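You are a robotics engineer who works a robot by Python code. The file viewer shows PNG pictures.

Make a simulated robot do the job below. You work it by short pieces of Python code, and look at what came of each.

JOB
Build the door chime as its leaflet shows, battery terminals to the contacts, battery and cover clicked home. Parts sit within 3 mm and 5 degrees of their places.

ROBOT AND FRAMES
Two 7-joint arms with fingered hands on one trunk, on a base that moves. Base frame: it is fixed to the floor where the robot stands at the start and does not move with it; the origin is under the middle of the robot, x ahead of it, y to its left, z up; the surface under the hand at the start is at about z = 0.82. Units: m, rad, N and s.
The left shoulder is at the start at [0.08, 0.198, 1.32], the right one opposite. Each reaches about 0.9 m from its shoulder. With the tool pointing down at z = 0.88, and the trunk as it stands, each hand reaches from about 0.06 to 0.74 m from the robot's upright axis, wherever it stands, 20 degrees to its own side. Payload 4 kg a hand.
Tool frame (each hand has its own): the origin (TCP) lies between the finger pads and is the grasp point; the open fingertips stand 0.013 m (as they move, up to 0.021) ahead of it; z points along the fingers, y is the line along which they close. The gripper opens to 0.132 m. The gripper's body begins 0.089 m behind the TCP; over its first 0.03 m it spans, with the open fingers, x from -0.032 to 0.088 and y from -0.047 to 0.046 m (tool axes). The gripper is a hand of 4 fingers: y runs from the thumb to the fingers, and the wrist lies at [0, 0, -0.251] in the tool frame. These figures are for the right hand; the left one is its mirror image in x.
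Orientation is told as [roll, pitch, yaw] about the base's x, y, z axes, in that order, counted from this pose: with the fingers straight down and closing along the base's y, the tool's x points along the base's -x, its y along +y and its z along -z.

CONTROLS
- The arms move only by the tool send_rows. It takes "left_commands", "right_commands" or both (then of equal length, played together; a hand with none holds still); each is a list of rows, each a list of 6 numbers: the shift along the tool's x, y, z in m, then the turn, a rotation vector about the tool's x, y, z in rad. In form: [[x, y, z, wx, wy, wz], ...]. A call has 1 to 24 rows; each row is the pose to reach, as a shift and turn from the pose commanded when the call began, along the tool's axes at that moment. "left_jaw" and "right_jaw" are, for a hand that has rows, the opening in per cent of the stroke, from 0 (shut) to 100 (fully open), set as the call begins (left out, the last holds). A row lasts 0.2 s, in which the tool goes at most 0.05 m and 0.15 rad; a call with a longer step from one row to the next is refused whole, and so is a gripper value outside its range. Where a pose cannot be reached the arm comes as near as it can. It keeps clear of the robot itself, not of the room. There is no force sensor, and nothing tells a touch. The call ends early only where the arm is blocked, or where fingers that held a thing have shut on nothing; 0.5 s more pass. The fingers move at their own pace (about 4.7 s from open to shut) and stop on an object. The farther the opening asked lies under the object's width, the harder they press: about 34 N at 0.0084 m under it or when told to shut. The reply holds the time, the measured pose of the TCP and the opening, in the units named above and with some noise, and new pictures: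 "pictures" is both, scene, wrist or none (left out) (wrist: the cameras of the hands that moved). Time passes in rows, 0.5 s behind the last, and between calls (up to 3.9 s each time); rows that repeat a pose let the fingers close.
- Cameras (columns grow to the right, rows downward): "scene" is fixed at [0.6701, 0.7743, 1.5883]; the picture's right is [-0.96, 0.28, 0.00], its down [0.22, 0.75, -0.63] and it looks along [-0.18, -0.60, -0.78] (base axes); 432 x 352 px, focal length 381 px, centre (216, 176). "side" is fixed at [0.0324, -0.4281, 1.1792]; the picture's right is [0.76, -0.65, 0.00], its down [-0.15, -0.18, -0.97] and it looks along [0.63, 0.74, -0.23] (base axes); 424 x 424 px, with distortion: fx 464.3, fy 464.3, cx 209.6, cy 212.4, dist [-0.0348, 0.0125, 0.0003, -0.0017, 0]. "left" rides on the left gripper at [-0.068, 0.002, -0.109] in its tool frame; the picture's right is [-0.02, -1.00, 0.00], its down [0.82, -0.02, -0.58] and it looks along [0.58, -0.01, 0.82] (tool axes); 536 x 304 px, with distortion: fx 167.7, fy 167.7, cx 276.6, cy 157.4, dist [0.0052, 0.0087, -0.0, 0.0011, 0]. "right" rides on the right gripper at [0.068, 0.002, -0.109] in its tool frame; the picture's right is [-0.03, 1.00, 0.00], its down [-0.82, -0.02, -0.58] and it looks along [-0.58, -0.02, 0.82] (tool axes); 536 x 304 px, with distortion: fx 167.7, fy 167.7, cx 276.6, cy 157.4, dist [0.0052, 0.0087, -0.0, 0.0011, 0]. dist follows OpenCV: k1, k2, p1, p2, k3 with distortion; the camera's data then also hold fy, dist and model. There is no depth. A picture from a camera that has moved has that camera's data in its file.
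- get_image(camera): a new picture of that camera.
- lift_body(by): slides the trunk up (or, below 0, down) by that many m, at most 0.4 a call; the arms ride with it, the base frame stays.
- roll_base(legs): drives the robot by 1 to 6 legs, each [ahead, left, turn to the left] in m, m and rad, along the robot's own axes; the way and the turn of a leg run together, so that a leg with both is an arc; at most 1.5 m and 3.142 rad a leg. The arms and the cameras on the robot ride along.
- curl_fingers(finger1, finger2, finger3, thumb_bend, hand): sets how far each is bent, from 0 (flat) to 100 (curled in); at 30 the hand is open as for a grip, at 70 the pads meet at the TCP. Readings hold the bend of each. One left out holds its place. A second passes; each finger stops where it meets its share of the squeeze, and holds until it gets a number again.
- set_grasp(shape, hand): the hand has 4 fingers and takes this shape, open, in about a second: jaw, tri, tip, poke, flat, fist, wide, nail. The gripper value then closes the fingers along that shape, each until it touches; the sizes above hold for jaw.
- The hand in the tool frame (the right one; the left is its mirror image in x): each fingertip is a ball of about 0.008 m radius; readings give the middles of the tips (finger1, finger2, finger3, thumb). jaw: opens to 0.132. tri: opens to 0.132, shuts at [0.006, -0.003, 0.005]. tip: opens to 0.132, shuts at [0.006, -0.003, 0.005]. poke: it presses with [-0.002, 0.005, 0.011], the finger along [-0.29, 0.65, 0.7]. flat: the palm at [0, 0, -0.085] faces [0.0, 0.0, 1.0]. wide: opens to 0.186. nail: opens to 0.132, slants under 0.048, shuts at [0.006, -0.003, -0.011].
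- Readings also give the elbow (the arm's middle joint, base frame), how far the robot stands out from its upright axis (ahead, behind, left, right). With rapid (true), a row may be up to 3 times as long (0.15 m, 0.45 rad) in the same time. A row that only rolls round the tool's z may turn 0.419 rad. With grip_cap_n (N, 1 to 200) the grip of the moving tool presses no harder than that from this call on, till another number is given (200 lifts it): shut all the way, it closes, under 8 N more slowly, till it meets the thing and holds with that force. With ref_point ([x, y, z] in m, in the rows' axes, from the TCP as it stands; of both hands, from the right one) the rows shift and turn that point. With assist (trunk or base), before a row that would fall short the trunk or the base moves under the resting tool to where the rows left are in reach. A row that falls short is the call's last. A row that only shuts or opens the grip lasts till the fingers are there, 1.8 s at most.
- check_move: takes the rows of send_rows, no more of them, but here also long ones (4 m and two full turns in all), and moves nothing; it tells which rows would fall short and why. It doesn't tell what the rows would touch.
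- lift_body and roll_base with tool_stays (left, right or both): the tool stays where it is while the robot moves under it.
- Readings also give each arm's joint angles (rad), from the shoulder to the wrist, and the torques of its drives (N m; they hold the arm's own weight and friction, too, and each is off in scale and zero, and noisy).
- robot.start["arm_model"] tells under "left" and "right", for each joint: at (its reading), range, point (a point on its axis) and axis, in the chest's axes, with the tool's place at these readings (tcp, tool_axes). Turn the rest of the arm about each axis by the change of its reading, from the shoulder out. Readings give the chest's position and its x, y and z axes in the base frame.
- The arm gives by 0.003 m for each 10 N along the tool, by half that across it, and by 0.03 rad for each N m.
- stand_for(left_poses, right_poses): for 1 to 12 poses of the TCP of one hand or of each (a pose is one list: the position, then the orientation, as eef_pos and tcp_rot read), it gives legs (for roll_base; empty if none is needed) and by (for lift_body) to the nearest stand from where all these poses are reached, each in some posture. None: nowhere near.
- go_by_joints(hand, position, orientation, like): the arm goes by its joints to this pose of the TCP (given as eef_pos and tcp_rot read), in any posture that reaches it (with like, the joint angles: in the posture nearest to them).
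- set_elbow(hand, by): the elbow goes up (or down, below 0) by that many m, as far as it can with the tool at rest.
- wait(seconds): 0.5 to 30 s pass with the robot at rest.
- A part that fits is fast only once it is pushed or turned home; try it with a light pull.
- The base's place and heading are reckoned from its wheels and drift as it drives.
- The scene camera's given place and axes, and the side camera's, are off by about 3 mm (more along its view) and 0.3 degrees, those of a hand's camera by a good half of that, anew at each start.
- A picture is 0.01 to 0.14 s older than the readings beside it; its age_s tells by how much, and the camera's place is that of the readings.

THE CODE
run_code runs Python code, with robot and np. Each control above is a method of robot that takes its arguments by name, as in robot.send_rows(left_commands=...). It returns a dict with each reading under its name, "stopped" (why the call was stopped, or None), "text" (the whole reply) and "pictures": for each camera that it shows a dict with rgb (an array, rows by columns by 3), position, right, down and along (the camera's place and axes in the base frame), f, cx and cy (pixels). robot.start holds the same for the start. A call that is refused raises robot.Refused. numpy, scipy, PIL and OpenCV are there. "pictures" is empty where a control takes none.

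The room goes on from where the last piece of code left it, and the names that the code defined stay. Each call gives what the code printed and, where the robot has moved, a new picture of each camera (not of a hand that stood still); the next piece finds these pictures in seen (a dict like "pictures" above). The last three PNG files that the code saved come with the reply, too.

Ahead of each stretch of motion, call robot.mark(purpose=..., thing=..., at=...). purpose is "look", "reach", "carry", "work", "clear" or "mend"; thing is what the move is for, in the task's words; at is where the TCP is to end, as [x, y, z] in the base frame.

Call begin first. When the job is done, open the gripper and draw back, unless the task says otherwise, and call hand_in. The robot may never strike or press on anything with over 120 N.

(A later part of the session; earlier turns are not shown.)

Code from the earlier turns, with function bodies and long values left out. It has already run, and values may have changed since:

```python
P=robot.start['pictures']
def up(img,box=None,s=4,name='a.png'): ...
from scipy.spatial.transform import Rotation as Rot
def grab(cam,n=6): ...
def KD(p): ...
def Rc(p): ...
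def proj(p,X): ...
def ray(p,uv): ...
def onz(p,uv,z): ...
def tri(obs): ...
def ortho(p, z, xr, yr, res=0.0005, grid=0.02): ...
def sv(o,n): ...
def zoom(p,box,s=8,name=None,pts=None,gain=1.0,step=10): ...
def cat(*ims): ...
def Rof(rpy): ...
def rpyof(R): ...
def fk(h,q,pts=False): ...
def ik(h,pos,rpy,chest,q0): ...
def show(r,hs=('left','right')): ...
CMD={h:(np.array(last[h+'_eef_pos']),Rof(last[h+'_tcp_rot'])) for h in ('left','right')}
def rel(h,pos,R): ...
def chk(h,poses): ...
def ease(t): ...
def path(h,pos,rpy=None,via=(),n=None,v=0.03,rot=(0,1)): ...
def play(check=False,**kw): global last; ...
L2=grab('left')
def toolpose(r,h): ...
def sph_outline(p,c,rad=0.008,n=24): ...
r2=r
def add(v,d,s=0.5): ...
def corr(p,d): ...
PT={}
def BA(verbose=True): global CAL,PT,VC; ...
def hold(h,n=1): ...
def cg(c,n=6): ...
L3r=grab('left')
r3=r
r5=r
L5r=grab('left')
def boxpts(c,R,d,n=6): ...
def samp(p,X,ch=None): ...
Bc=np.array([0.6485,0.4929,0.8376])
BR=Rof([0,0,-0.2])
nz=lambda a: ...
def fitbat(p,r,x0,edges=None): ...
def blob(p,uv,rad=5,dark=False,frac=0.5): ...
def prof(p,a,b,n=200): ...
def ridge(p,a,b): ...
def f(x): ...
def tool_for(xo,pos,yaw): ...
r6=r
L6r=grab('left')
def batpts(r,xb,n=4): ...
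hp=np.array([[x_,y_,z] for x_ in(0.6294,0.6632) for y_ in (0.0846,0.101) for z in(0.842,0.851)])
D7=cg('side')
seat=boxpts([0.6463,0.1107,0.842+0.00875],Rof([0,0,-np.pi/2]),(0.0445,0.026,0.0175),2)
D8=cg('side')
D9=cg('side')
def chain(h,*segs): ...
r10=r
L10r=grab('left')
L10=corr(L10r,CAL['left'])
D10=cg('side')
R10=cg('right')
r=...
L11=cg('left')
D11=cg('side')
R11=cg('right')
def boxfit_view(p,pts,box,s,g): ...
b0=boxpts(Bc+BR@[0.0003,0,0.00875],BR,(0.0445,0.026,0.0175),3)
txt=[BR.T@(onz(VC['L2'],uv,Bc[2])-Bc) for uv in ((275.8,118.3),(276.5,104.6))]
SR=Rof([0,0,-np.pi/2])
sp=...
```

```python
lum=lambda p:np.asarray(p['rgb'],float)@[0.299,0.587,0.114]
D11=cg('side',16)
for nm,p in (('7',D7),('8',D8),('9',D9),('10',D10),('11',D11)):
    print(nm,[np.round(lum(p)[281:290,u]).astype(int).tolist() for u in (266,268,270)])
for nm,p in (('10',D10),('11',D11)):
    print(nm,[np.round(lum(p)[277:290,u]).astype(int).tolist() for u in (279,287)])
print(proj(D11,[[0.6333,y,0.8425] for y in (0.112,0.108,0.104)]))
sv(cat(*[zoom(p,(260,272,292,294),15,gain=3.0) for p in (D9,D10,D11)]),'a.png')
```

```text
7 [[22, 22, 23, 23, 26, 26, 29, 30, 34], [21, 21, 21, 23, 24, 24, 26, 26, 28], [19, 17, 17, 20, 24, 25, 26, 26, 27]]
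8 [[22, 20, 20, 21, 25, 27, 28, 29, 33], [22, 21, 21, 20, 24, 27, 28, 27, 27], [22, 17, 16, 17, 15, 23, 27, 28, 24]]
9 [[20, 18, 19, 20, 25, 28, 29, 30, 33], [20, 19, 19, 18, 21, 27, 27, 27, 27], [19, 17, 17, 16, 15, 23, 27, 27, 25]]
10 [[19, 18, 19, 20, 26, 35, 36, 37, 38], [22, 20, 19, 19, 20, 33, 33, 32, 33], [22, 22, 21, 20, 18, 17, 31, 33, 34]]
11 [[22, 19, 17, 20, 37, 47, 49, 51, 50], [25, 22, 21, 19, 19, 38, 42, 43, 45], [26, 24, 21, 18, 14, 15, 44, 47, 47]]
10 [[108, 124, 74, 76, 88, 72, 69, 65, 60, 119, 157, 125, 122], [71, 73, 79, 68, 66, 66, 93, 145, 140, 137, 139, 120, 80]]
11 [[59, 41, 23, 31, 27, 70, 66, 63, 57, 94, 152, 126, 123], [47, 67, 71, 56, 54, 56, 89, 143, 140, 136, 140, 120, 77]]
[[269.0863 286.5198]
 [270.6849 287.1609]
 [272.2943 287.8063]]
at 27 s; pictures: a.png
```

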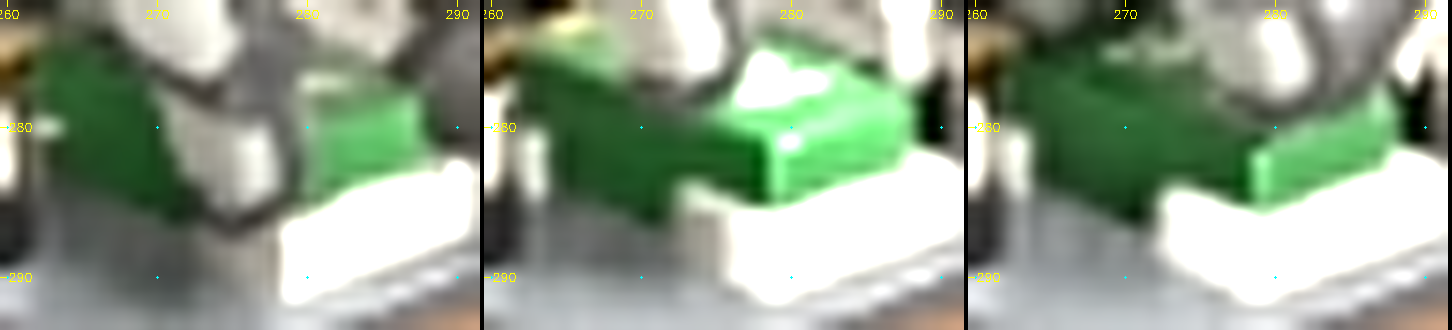

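```python
robot.mark(purpose='work',thing='battery',at=[0.6463,0.1108,0.867])
r=play(left=path('left',[0.6463,0.1113,0.877],n=3))
r=play(left=chain('left',dict(pos=[0.6463,0.111,0.8755],n=5),dict(pos=[0.6463,0.1108,0.8628],n=4)),left_jaw=25)
Da=cg('side');La=cg('left')
r=play(left=hold('left',2),left_jaw=0,grip_cap_n=6)
Db=cg('side');Lb=cg('left')
r=play(left=path('left',[0.6463,0.1108,0.8658],n=3))
Dc=cg('side');Lc=cg('left')
for nm,p in (('a',Da),('b',Db),('c',Dc)):
    print(nm,[np.round(lum(p)[281:290,u]).astype(int).tolist() for u in (266,268,270)],np.round(lum(p)[306:315,271]).astype(int).tolist())
sv(cat(*[zoom(p,(250,265,300,315),10,gain=2.0) for p in (Da,Db,Dc)]),'a.png')
sv(cat(*[zoom(p,(235,85,320,185),6,gain=1.4) for p in (La,Lb,Lc)]),'b.png')
```

```text
left cmd [0.6463 0.1113 0.877 ] [ 0.      0.     -1.5708] err mm [-0.9  0.2 -0.3]
stopped None clock 28.4
left [0.6454 0.1115 0.8767] [ 0.002  0.001 -1.57 ] w 0.0003 bend [72.0, 72.0, 72.0, 72.0]
  tips [[-0.0179, 0.0036, 0.0034], [0.0187, 0.0041, 0.0032], [0.018, -0.004, 0.0039], [-0.0179, -0.005, 0.0043]]
  q [-0.19, -0.037, 1.007, 0.873, 0.857, -2.328, 1.052] tau [-0.94, 12.17, 12.49, 7.71, -0.18, 0.09, 0.02] elb [0.3427, 0.1693, 1.0818]
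chest [0.1179, -0.0003, 1.3144] [0.1149, 0.0009, 0.001]
left cmd [0.6463 0.1108 0.8628] [ 0.      0.     -1.5708] err mm [0.1 0.6 0.3]
stopped None clock 31.1
left [0.6464 0.1114 0.8631] [ 0.     0.003 -1.566] w 0.0345 bend [60.0, 60.0, 60.0, 59.0]
  tips [[-0.0181, 0.0237, 0.0057], [0.0177, 0.0242, 0.0049], [0.0176, -0.0249, 0.005], [-0.0179, -0.0251, 0.0057]]
  q [-0.19, -0.028, 0.965, 0.874, 0.824, -2.279, 1.019] tau [-0.58, 12.25, 12.67, 8.03, -0.14, 0.02, 0.0] elb [0.3417, 0.1678, 1.0785]
chest [0.1181, -0.0003, 1.3145] [0.1148, 0.0009, 0.001]
left cmd [0.6463 0.1108 0.8628] [ 0.      0.     -1.5708] err mm [-0.3 -0.2  1. ]
stopped None clock 32.4
left [0.646  0.1106 0.8638] [-0.002  0.003 -1.57 ] w 0.0242 bend [63.0, 63.0, 64.0, 63.0]
  tips [[-0.0179, 0.0194, 0.0048], [0.0182, 0.0197, 0.0045], [0.0179, -0.0186, 0.005], [-0.0176, -0.0192, 0.0049]]
  q [-0.19, -0.024, 0.967, 0.871, 0.826, -2.283, 1.023] tau [-0.96, 11.81, 11.85, 6.97, -0.18, 0.06, 0.03] elb [0.3458, 0.167, 1.0766]
chest [0.1179, -0.0005, 1.3145] [0.1148, 0.0009, 0.001]
left cmd [0.6463 0.1108 0.8658] [ 0.      0.     -1.5708] err mm [-0.5 -0.1 -1.2]
stopped None clock 33.3
left [0.6458 0.1107 0.8646] [-0.002  0.003 -1.57 ] w 0.0236 bend [63.0, 63.0, 64.0, 63.0]
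  tips [[-0.0176, 0.0186, 0.0054], [0.0182, 0.0197, 0.0045], [0.0179, -0.0186, 0.005], [-0.0176, -0.0192, 0.0049]]
  q [-0.192, -0.031, 0.974, 0.873, 0.829, -2.288, 1.026] tau [-1.04, 13.9, 14.68, 9.15, 0.04, 0.25, 0.02] elb [0.3443, 0.1686, 1.0777]
chest [0.1173, -0.0002, 1.3157] [0.1148, 0.0009, 0.001]
a [[11, 11, 11, 10, 18, 22, 23, 23, 23], [41, 36, 28, 24, 17, 19, 24, 25, 23], [49, 47, 49, 48, 43, 16, 20, 21, 23]] [41, 39, 38, 35, 29, 45, 96, 103, 111]
b [[6, 6, 5, 6, 21, 27, 29, 29, 29], [5, 5, 6, 6, 7, 25, 28, 28, 26], [34, 24, 9, 4, 4, 7, 27, 27, 25]] [42, 39, 38, 35, 30, 45, 96, 102, 112]
c [[8, 8, 8, 9, 19, 28, 28, 30, 29], [7, 8, 9, 10, 10, 24, 28, 27, 25], [40, 29, 12, 8, 7, 9, 26, 29, 26]] [45, 37, 35, 35, 29, 38, 82, 94, 107]
at 33 s; pictures: scene, right, left, side, a.png, b.png
```

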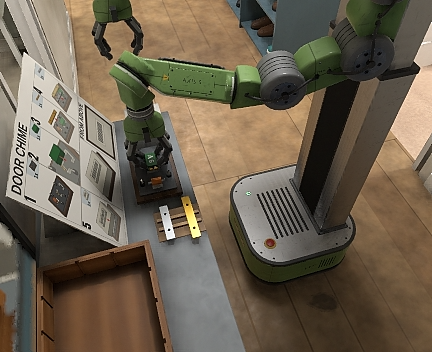

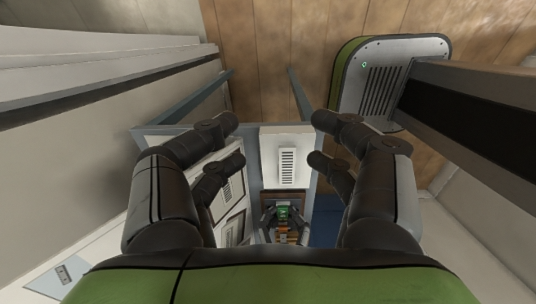

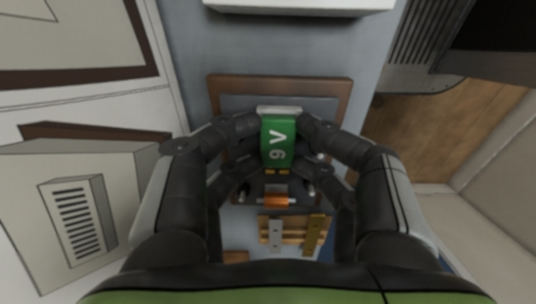

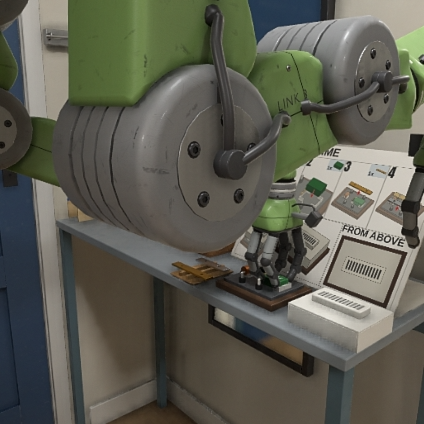

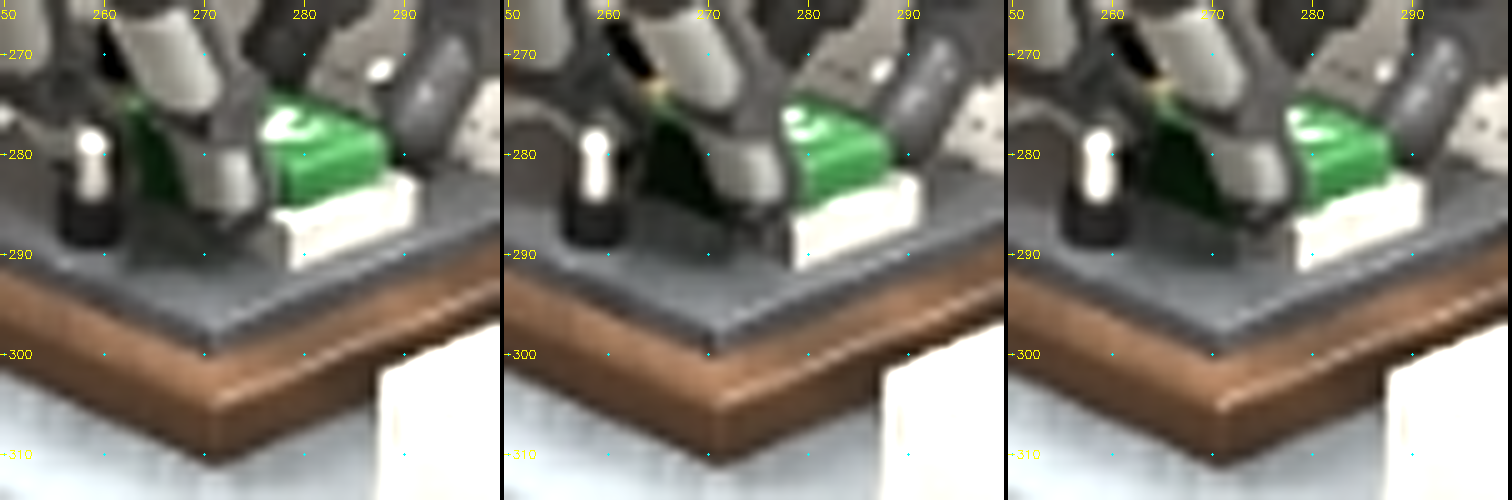

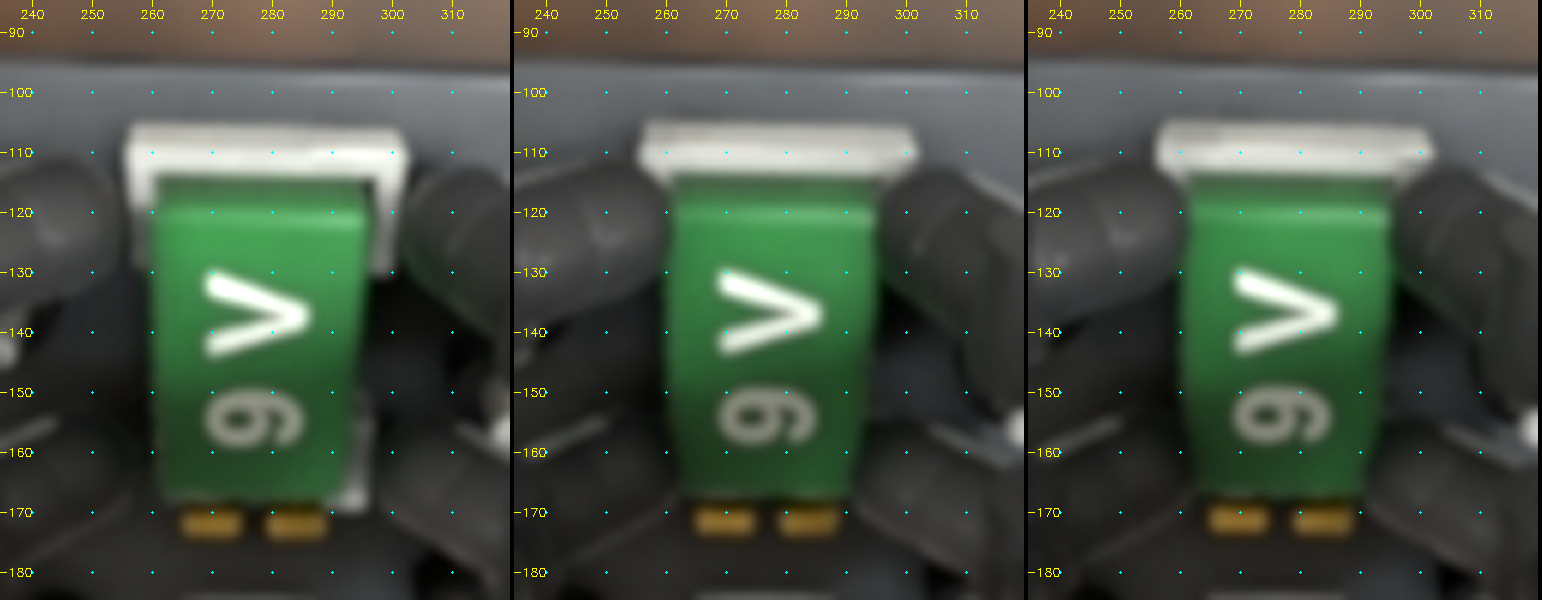

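```python
print('plunger far',tri([(VC['L5'],(258.7,140.5)),(VC['R'],(355.5,95)),(VC['S'],(147.7,182)),(VC['D'],(255.5,266))]))
print('plunger near',tri([(VC['L5'],(294.5,141)),(VC['R'],(360,74.7)),(VC['S'],(164,178.8))]))
def circ(c,rad,ax=2,n=12):
    t=np.linspace(0,2*np.pi,n,endpoint=False); o=[i for i in range(3) if i!=ax]; X=np.tile(np.array(c,float),(n,1)); X[:,o[0]]+=rad*np.cos(t); X[:,o[1]]+=rad*np.sin(t); return X
cp=np.vstack([circ([x_,0.183,0.856],0.008,0) for x_ in (0.633,0.660)]+[circ([*PT[k][:2],z],0.006) for k in ('pin_nr','pin_nl','pin_fr','pin_fl') for z in (0.842,0.851)]+[[*PT[k][:2],0.863] for k in ('pin_nr','pin_nl','pin_fr','pin_fl')])
zoom(VC['D'],(232,256,296,296),20,'a.png',gain=1.5,pts=cp)
sv(cat(zoom(L10,(230,150,325,205),9,gain=1.7,pts=cp),zoom(VC['R'],(325,55,375,112),11,gain=1.6,pts=cp)),'b.png')
```

```text
plunger far (array([0.6663, 0.1801, 0.8559]), [array([-0.2 ,  0.21]), array([-0.31,  0.17]), array([0.17, 0.01]), array([-0.14, -0.03])])
plunger near (array([0.6268, 0.1802, 0.8549]), [array([-0.97,  0.11]), array([ 0.17, -0.69]), array([-0.07, -0.13])])
at 33 s; pictures: a.png, b.png
```

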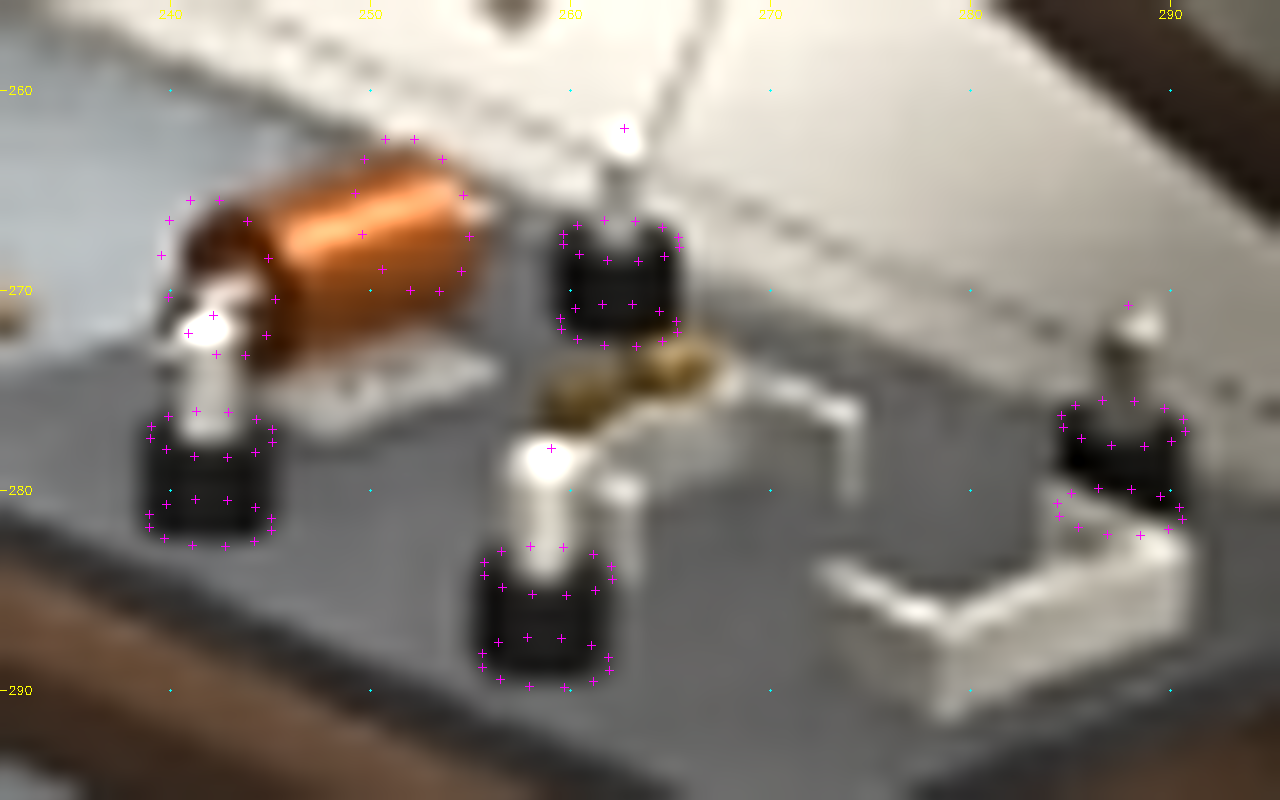

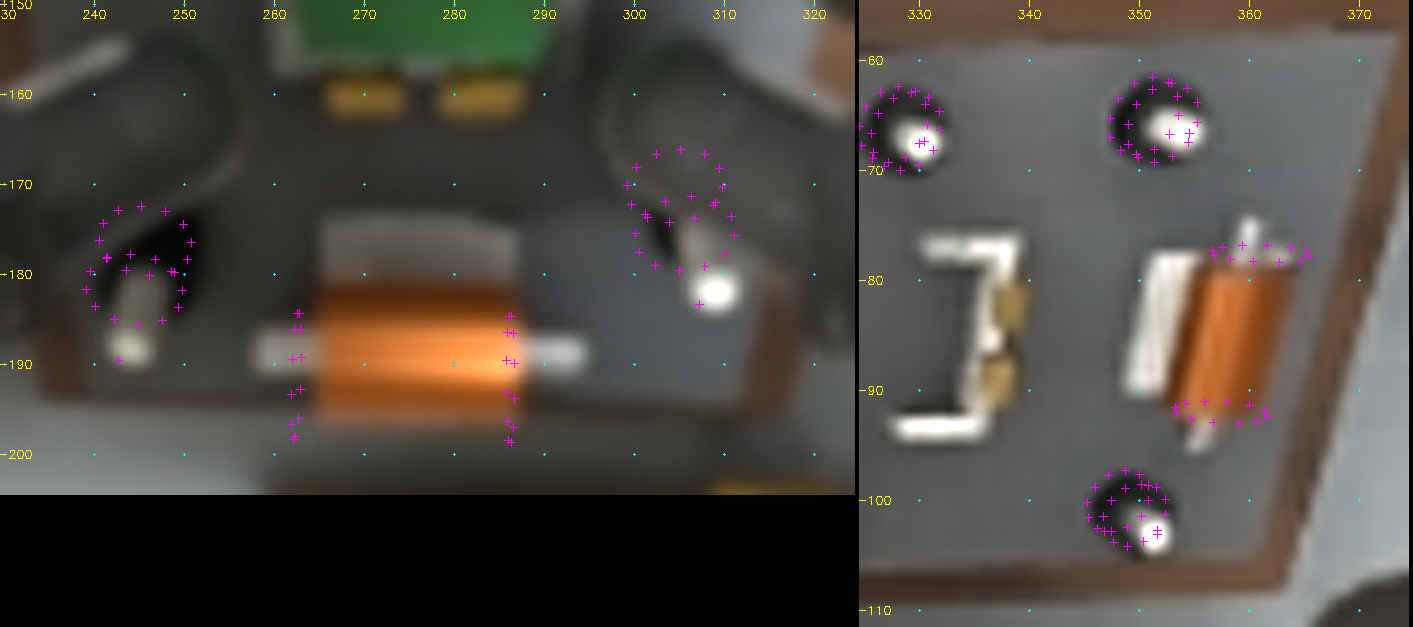

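```python
PIN=np.array([-0.018,0,0.0047]); RB=Rof([0,0.25,-np.pi/2])
def tcp_for(p,R=None): return np.array(p)-(RB if R is None else R)@PIN
robot.mark(purpose='clear',thing='battery',at=[0.6463,0.1108,0.8635])
r=play(left=path('left',[0.6463,0.1108,0.8635],n=2),left_jaw=25)
robot.mark(purpose='reach',thing='brass chime bar',at=tcp_for([0.5893,0.3138,0.835]).tolist())
tg=tcp_for([0.5893,0.3138,0.856])
r=play(check=True,left=path('left',tg,RB,via=[[0.6463,0.1108,0.93],[0.64,0.13,0.93],tg+[0,0,0.05]],n=15,rot=(0.2,1)),grip_cap_n=20); r12=r
L12r=grab('left');L12=corr(L12r,CAL['left']);D12=cg('side')
zoom(L12,(190,10,370,175),7,'a.png',gain=1.3,pts=[PT[k] for k in PT if k[:3] in('bh_','sh_','br_','st_','rl_','rr_')])
```

```text
left cmd [0.6463 0.1108 0.8635] [ 0.      0.     -1.5708] err mm [0.4 0.3 0.7]
stopped None clock 34.2
left [0.6467 0.1111 0.8642] [ 0.004 -0.001 -1.568] w 0.0304 bend [61.0, 61.0, 62.0, 61.0]
  tips [[-0.0186, 0.0234, 0.0046], [0.0177, 0.0229, 0.004], [0.0179, -0.0217, 0.005], [-0.0184, -0.0229, 0.005]]
  q [-0.192, -0.03, 0.969, 0.874, 0.826, -2.281, 1.021] tau [-0.58, 12.35, 12.4, 7.5, -0.09, 0.02, 0.01] elb [0.3443, 0.1686, 1.0777]
chest [0.1175, -0.0004, 1.3157] [0.1147, 0.0009, 0.001]
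left cmd [0.5893 0.3301 0.865 ] [-0.      0.25   -1.5708] err mm [-1.6     0.2224 -0.8072]
stopped None clock 37.5
left [0.5877 0.3303 0.8642] [ 0.002  0.248 -1.569] w 0.0328 bend [60.0, 60.0, 60.0, 60.0]
  tips [[-0.0182, 0.0242, 0.0056], [0.0185, 0.0238, 0.0053], [0.018, -0.0242, 0.0052], [-0.018, -0.0234, 0.0048]]
  q [0.182, -0.239, 0.948, 1.18, 0.6, -2.314, 0.599] tau [-1.0, 9.18, 11.88, 7.81, -0.45, -0.06, -0.02] elb [0.2909, 0.214, 1.0495]
chest [0.1172, 0.0001, 1.3159] [0.1148, 0.0009, 0.001]
at 38 s; pictures: scene, left, side, a.png
```

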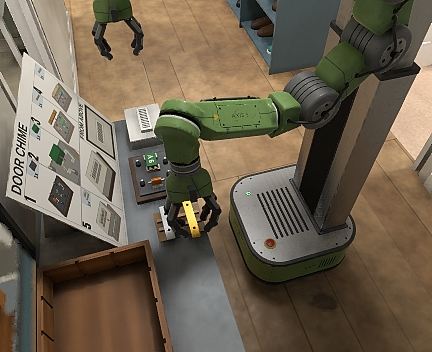

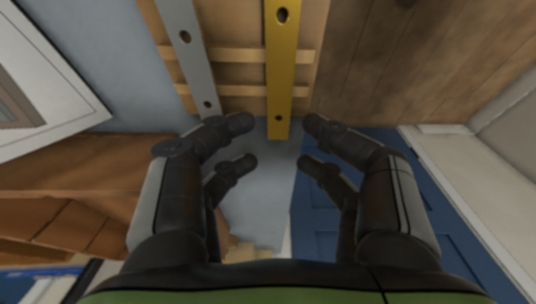

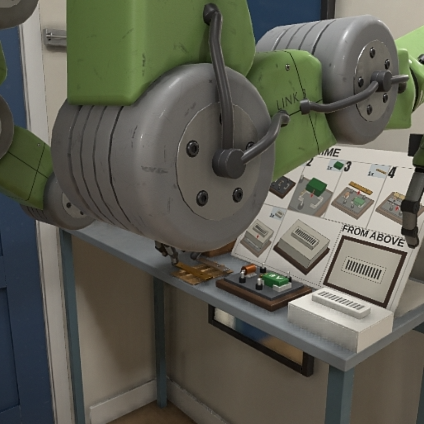

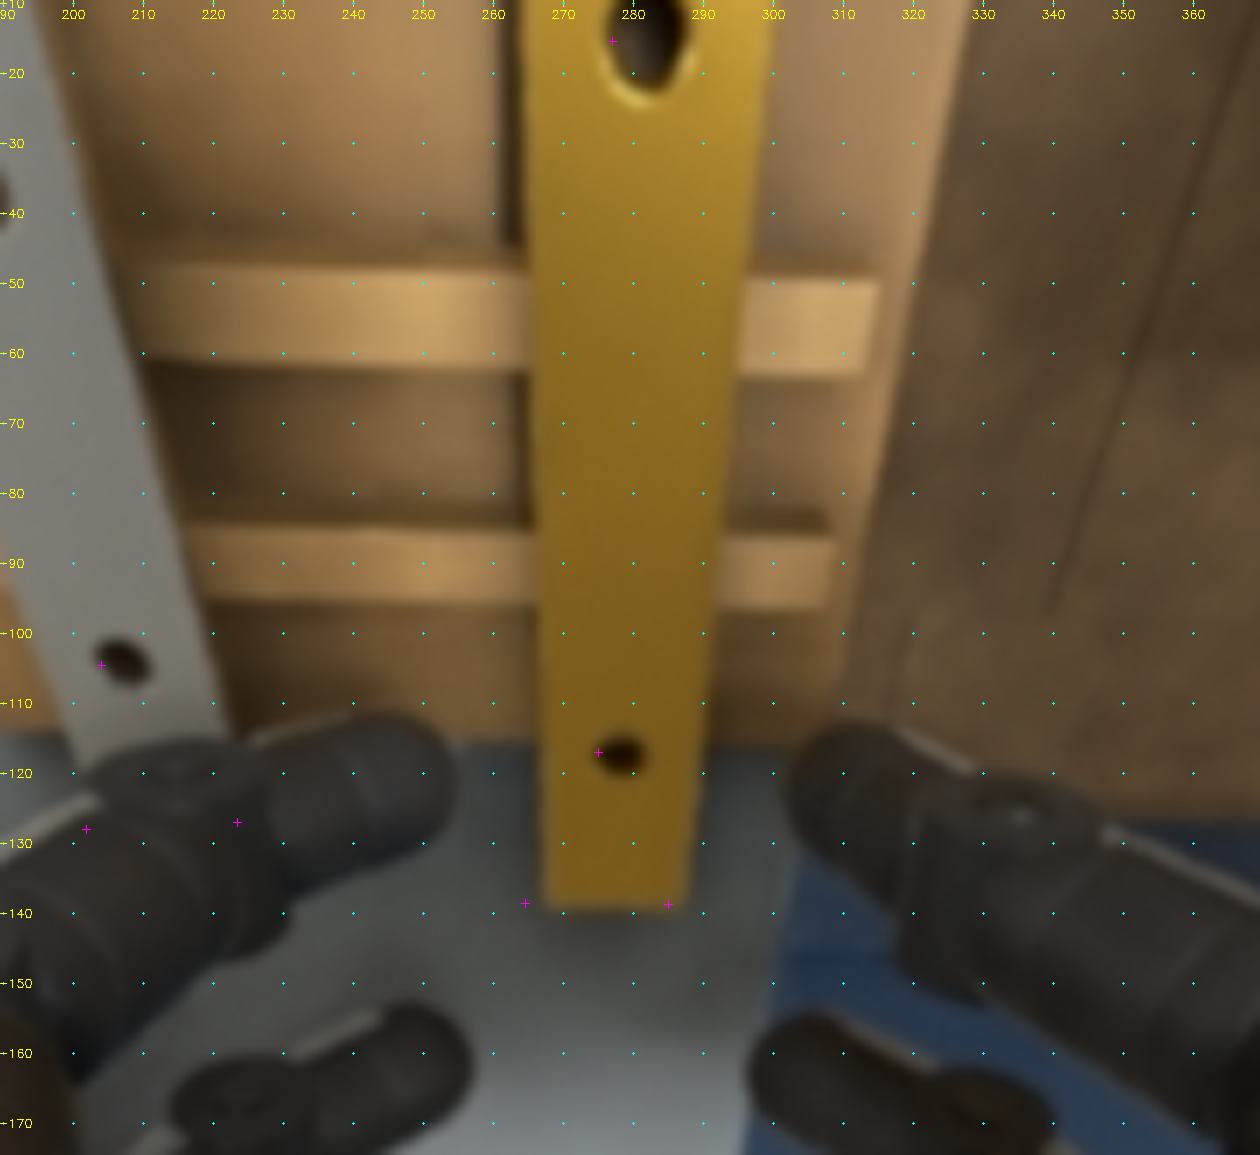

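```python
def mount(pairs,h):
    ps=[];Ms=[]
    for p,rr in pairs:
        t,R=toolpose(rr,h); ps.append(R.T@(p['position']-t)); Ms.append(Rc(p)@R)
    return np.mean(ps,0),Rot.from_matrix(np.array(Ms)).mean().as_matrix()
MT={'left':mount([(P['left'],robot.start),(L2,r2),(L3r,r3),(L5r,r5),(L6r,r6),(L10r,r10),(L12r,r12)],'left')}
print(MT['left'], mount([(L12r,r12)],'left'))
def camat(h,p,t,R):
    q=dict(p); q['position']=t+R@MT[h][0]; q['right'],q['down'],q['along']=MT[h][1]@R.T; return corr(q,CAL[h])
def cc(h,n=6): return camat(h,grab(h,n),*CMD[h])
Lc12=cc('left')
t,R=CMD['left']
pts=np.vstack([sph_outline(Lc12,t+R@np.array(f),n=16) for f in r['left_fingertips']]+[[PT[k] for k in PT if k[:3] in('bh_','sh_','br_','st_','rl_','rr_')]])
zoom(Lc12,(150,0,350,175),6,'a.png',gain=1.3,pts=pts)
for nm,uv,z in (('near hole',(282,14.5),0.837),('far hole',(278.3,117.5),0.837),('end',(277.4,139.3),0.837),('rail',(255,95.6),0.833),('rail',(255,85),0.833),('rail',(255,62.3),0.833),('rail',(255,48.3),0.833),('steel far',(207,104.2),0.837),('steel near',blob(Lc12,(186,37),11,True),0.837)): print(nm,onz(Lc12,uv,z))
```

```text
(array([-0.0683,  0.0014, -0.1094]), array([[-0.0257, -0.9997,  0.001 ],
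       [ 0.8161, -0.0216, -0.5775],
       [ 0.5773, -0.014 ,  0.8164]])) (array([-0.0679,  0.0016, -0.1104]), array([[-0.0253, -0.9997, -0.001 ],
       [ 0.8162, -0.0201, -0.5774],
       [ 0.5771, -0.0154,  0.8165]]))
near hole [0.5882 0.2566 0.837 ]
far hole [0.5881 0.3229 0.837 ]
end [0.5882 0.3479 0.837 ]
rail [0.6067 0.3058 0.833 ]
rail [0.6061 0.2974 0.833 ]
rail [0.6049 0.2819 0.833 ]
rail [0.6043 0.2738 0.833 ]
steel far [0.6445 0.3118 0.837 ]
steel near [0.6442 0.2675 0.837 ]
at 38 s; pictures: a.png
```

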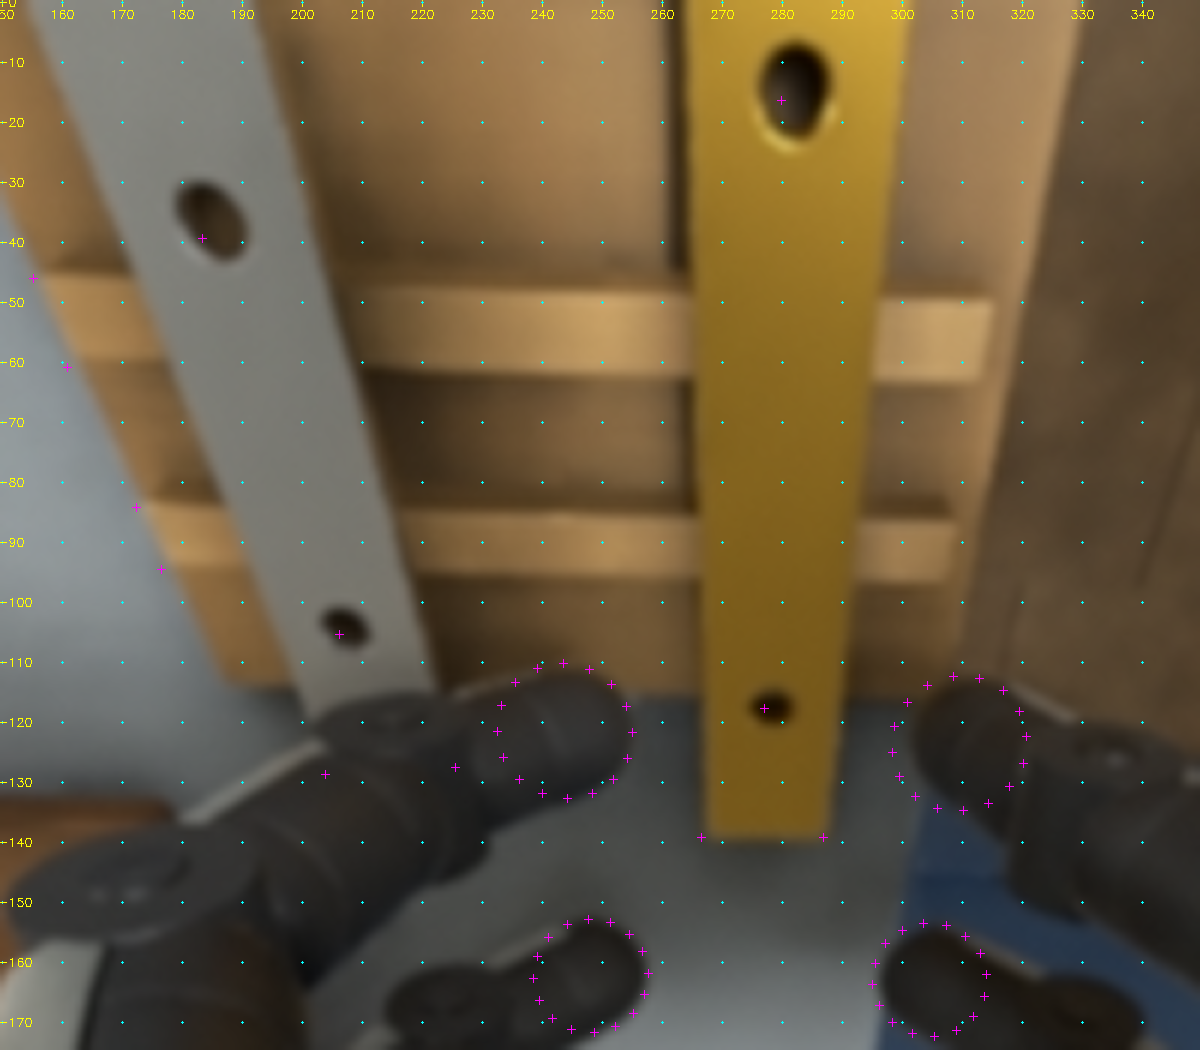

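```python
MT['left'][0][1]=0.002
r=play(left=path('left',tcp_for([0.5887,0.3132,0.835]),n=5))
L13=cc('left')
ok=r['stopped'] is None and abs(r['left_eef_pos'][2]-CMD['left'][0][2])<0.0015
if ok:
    r=robot.curl_fingers(hand='left',finger1=70,thumb_bend=70); last=r; show(r,['left'])
L14=cc('left');D14=cg('side')
sv(cat(zoom(L13,(215,0,340,175),6,gain=1.5),zoom(L14,(215,0,340,175),6,gain=1.5)),'a.png')
zoom(D14,(160,245,235,290),14,'b.png',gain=2)
```

```text
left cmd [0.5887 0.3295 0.844 ] [-0.      0.25   -1.5708] err mm [ 0.2     0.2224 -0.3072]
stopped None clock 39.4
left [0.5889 0.3297 0.8437] [ 0.002  0.248 -1.569] w 0.0327 bend [60.0, 60.0, 60.0, 60.0]
  tips [[-0.0182, 0.0242, 0.0056], [0.0185, 0.0238, 0.0053], [0.018, -0.0242, 0.0052], [-0.0175, -0.0247, 0.0047]]
  q [0.178, -0.223, 0.89, 1.187, 0.565, -2.258, 0.574] tau [-1.59, 9.35, 11.12, 6.89, 0.21, 0.19, 0.02] elb [0.2863, 0.2143, 1.0377]
chest [0.118, 0.0008, 1.3125] [0.1148, 0.0009, 0.001]
stopped None clock 40.3
left [0.5891 0.3298 0.8486] [ 0.001  0.246 -1.571] w 0.0259 bend [61.0, 60.0, 60.0, 66.0]
  tips [[-0.0181, 0.0209, 0.0074], [0.0185, 0.0238, 0.0053], [0.018, -0.0242, 0.0052], [-0.0178, -0.0201, 0.0081]]
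  q [0.178, -0.22, 0.895, 1.182, 0.572, -2.267, 0.578] tau [-1.04, 7.08, 9.15, 5.72, 0.5, 0.42, 0.04] elb [0.2905, 0.2133, 1.0404]
chest [0.1175, 0.0003, 1.3126] [0.1147, 0.0009, 0.001]
at 40 s; pictures: scene, left, side, a.png, b.png
```

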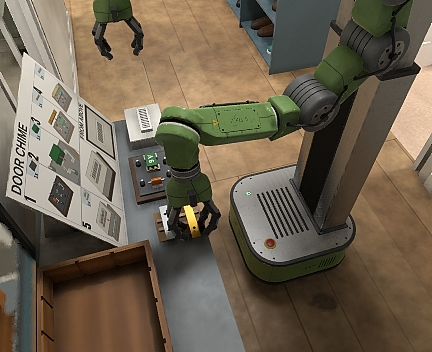

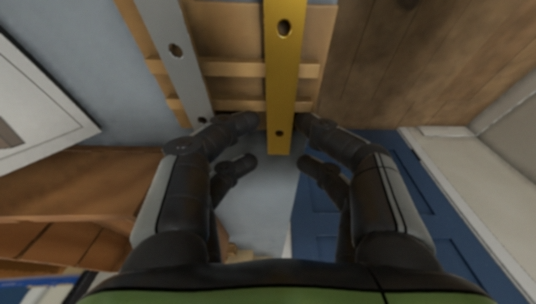

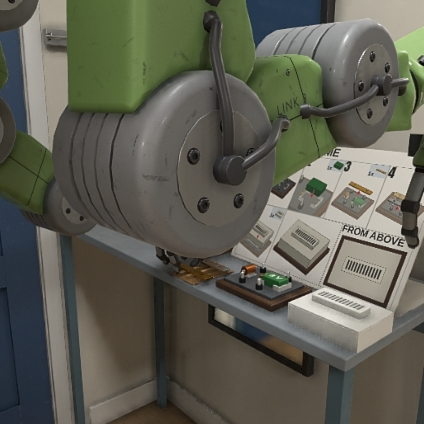

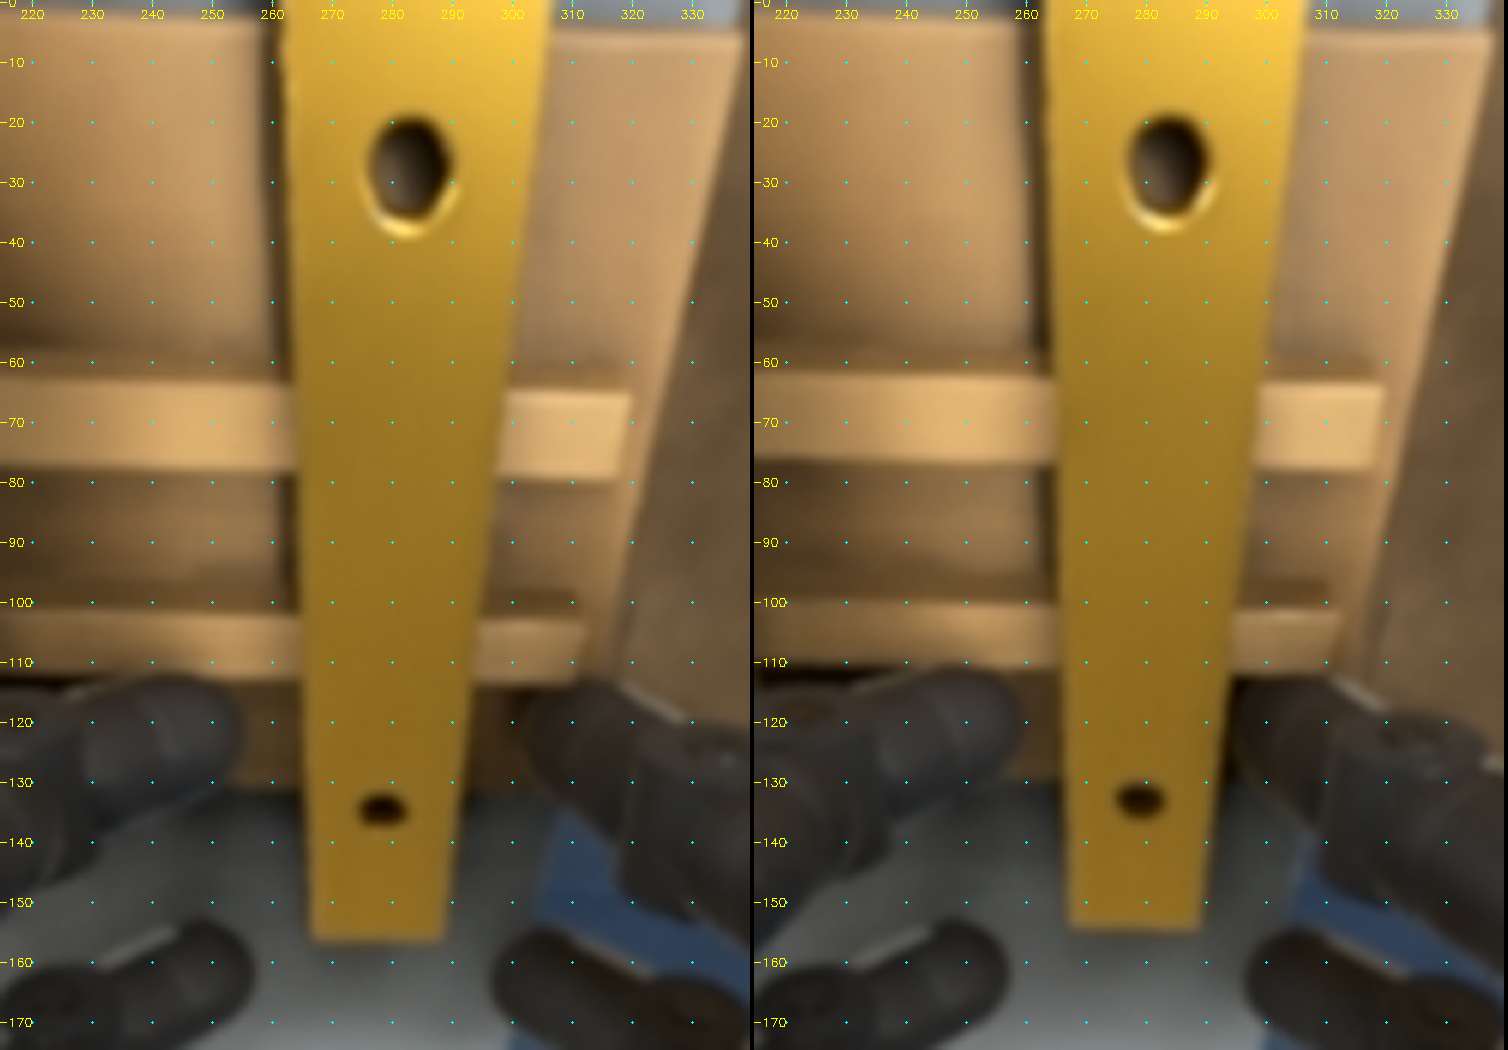

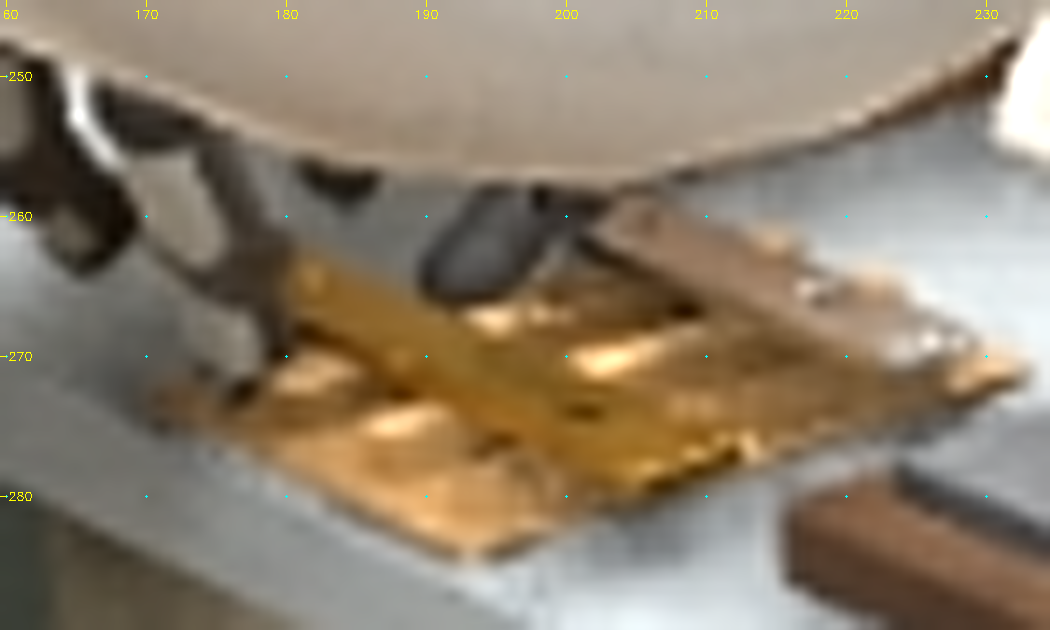

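```python
PIN=np.array([-0.018,0,0.0084])
r=play(left=chain('left',dict(pos=CMD['left'][0]+[0,0,0.0043],n=3),1)); r15=r
L15=cc('left');D15=cg('side')
sv(cat(zoom(L14,(215,0,340,175),6,gain=1.5),zoom(L15,(215,0,340,175),6,gain=1.5)),'a.png')
zoom(D15,(160,245,235,290),14,'b.png',gain=2)
```

```text
left cmd [0.5887 0.3295 0.8483] [-0.      0.25   -1.5708] err mm [-1.      0.1224  0.2928]
stopped None clock 41.6
left [0.5877 0.3296 0.8486] [ 0.002  0.248 -1.571] w 0.0234 bend [62.0, 60.0, 60.0, 68.0]
  tips [[-0.0185, 0.0175, 0.008], [0.0185, 0.0238, 0.0053], [0.018, -0.0242, 0.0052], [-0.0193, -0.0199, 0.0099]]
  q [0.178, -0.229, 0.904, 1.189, 0.576, -2.274, 0.581] tau [-0.64, 8.93, 11.35, 7.1, -0.23, -0.15, 0.05] elb [0.2893, 0.2137, 1.0397]
chest [0.1182, 0.0005, 1.3125] [0.1148, 0.0009, 0.001]
at 42 s; pictures: scene, side, a.png, b.png
```

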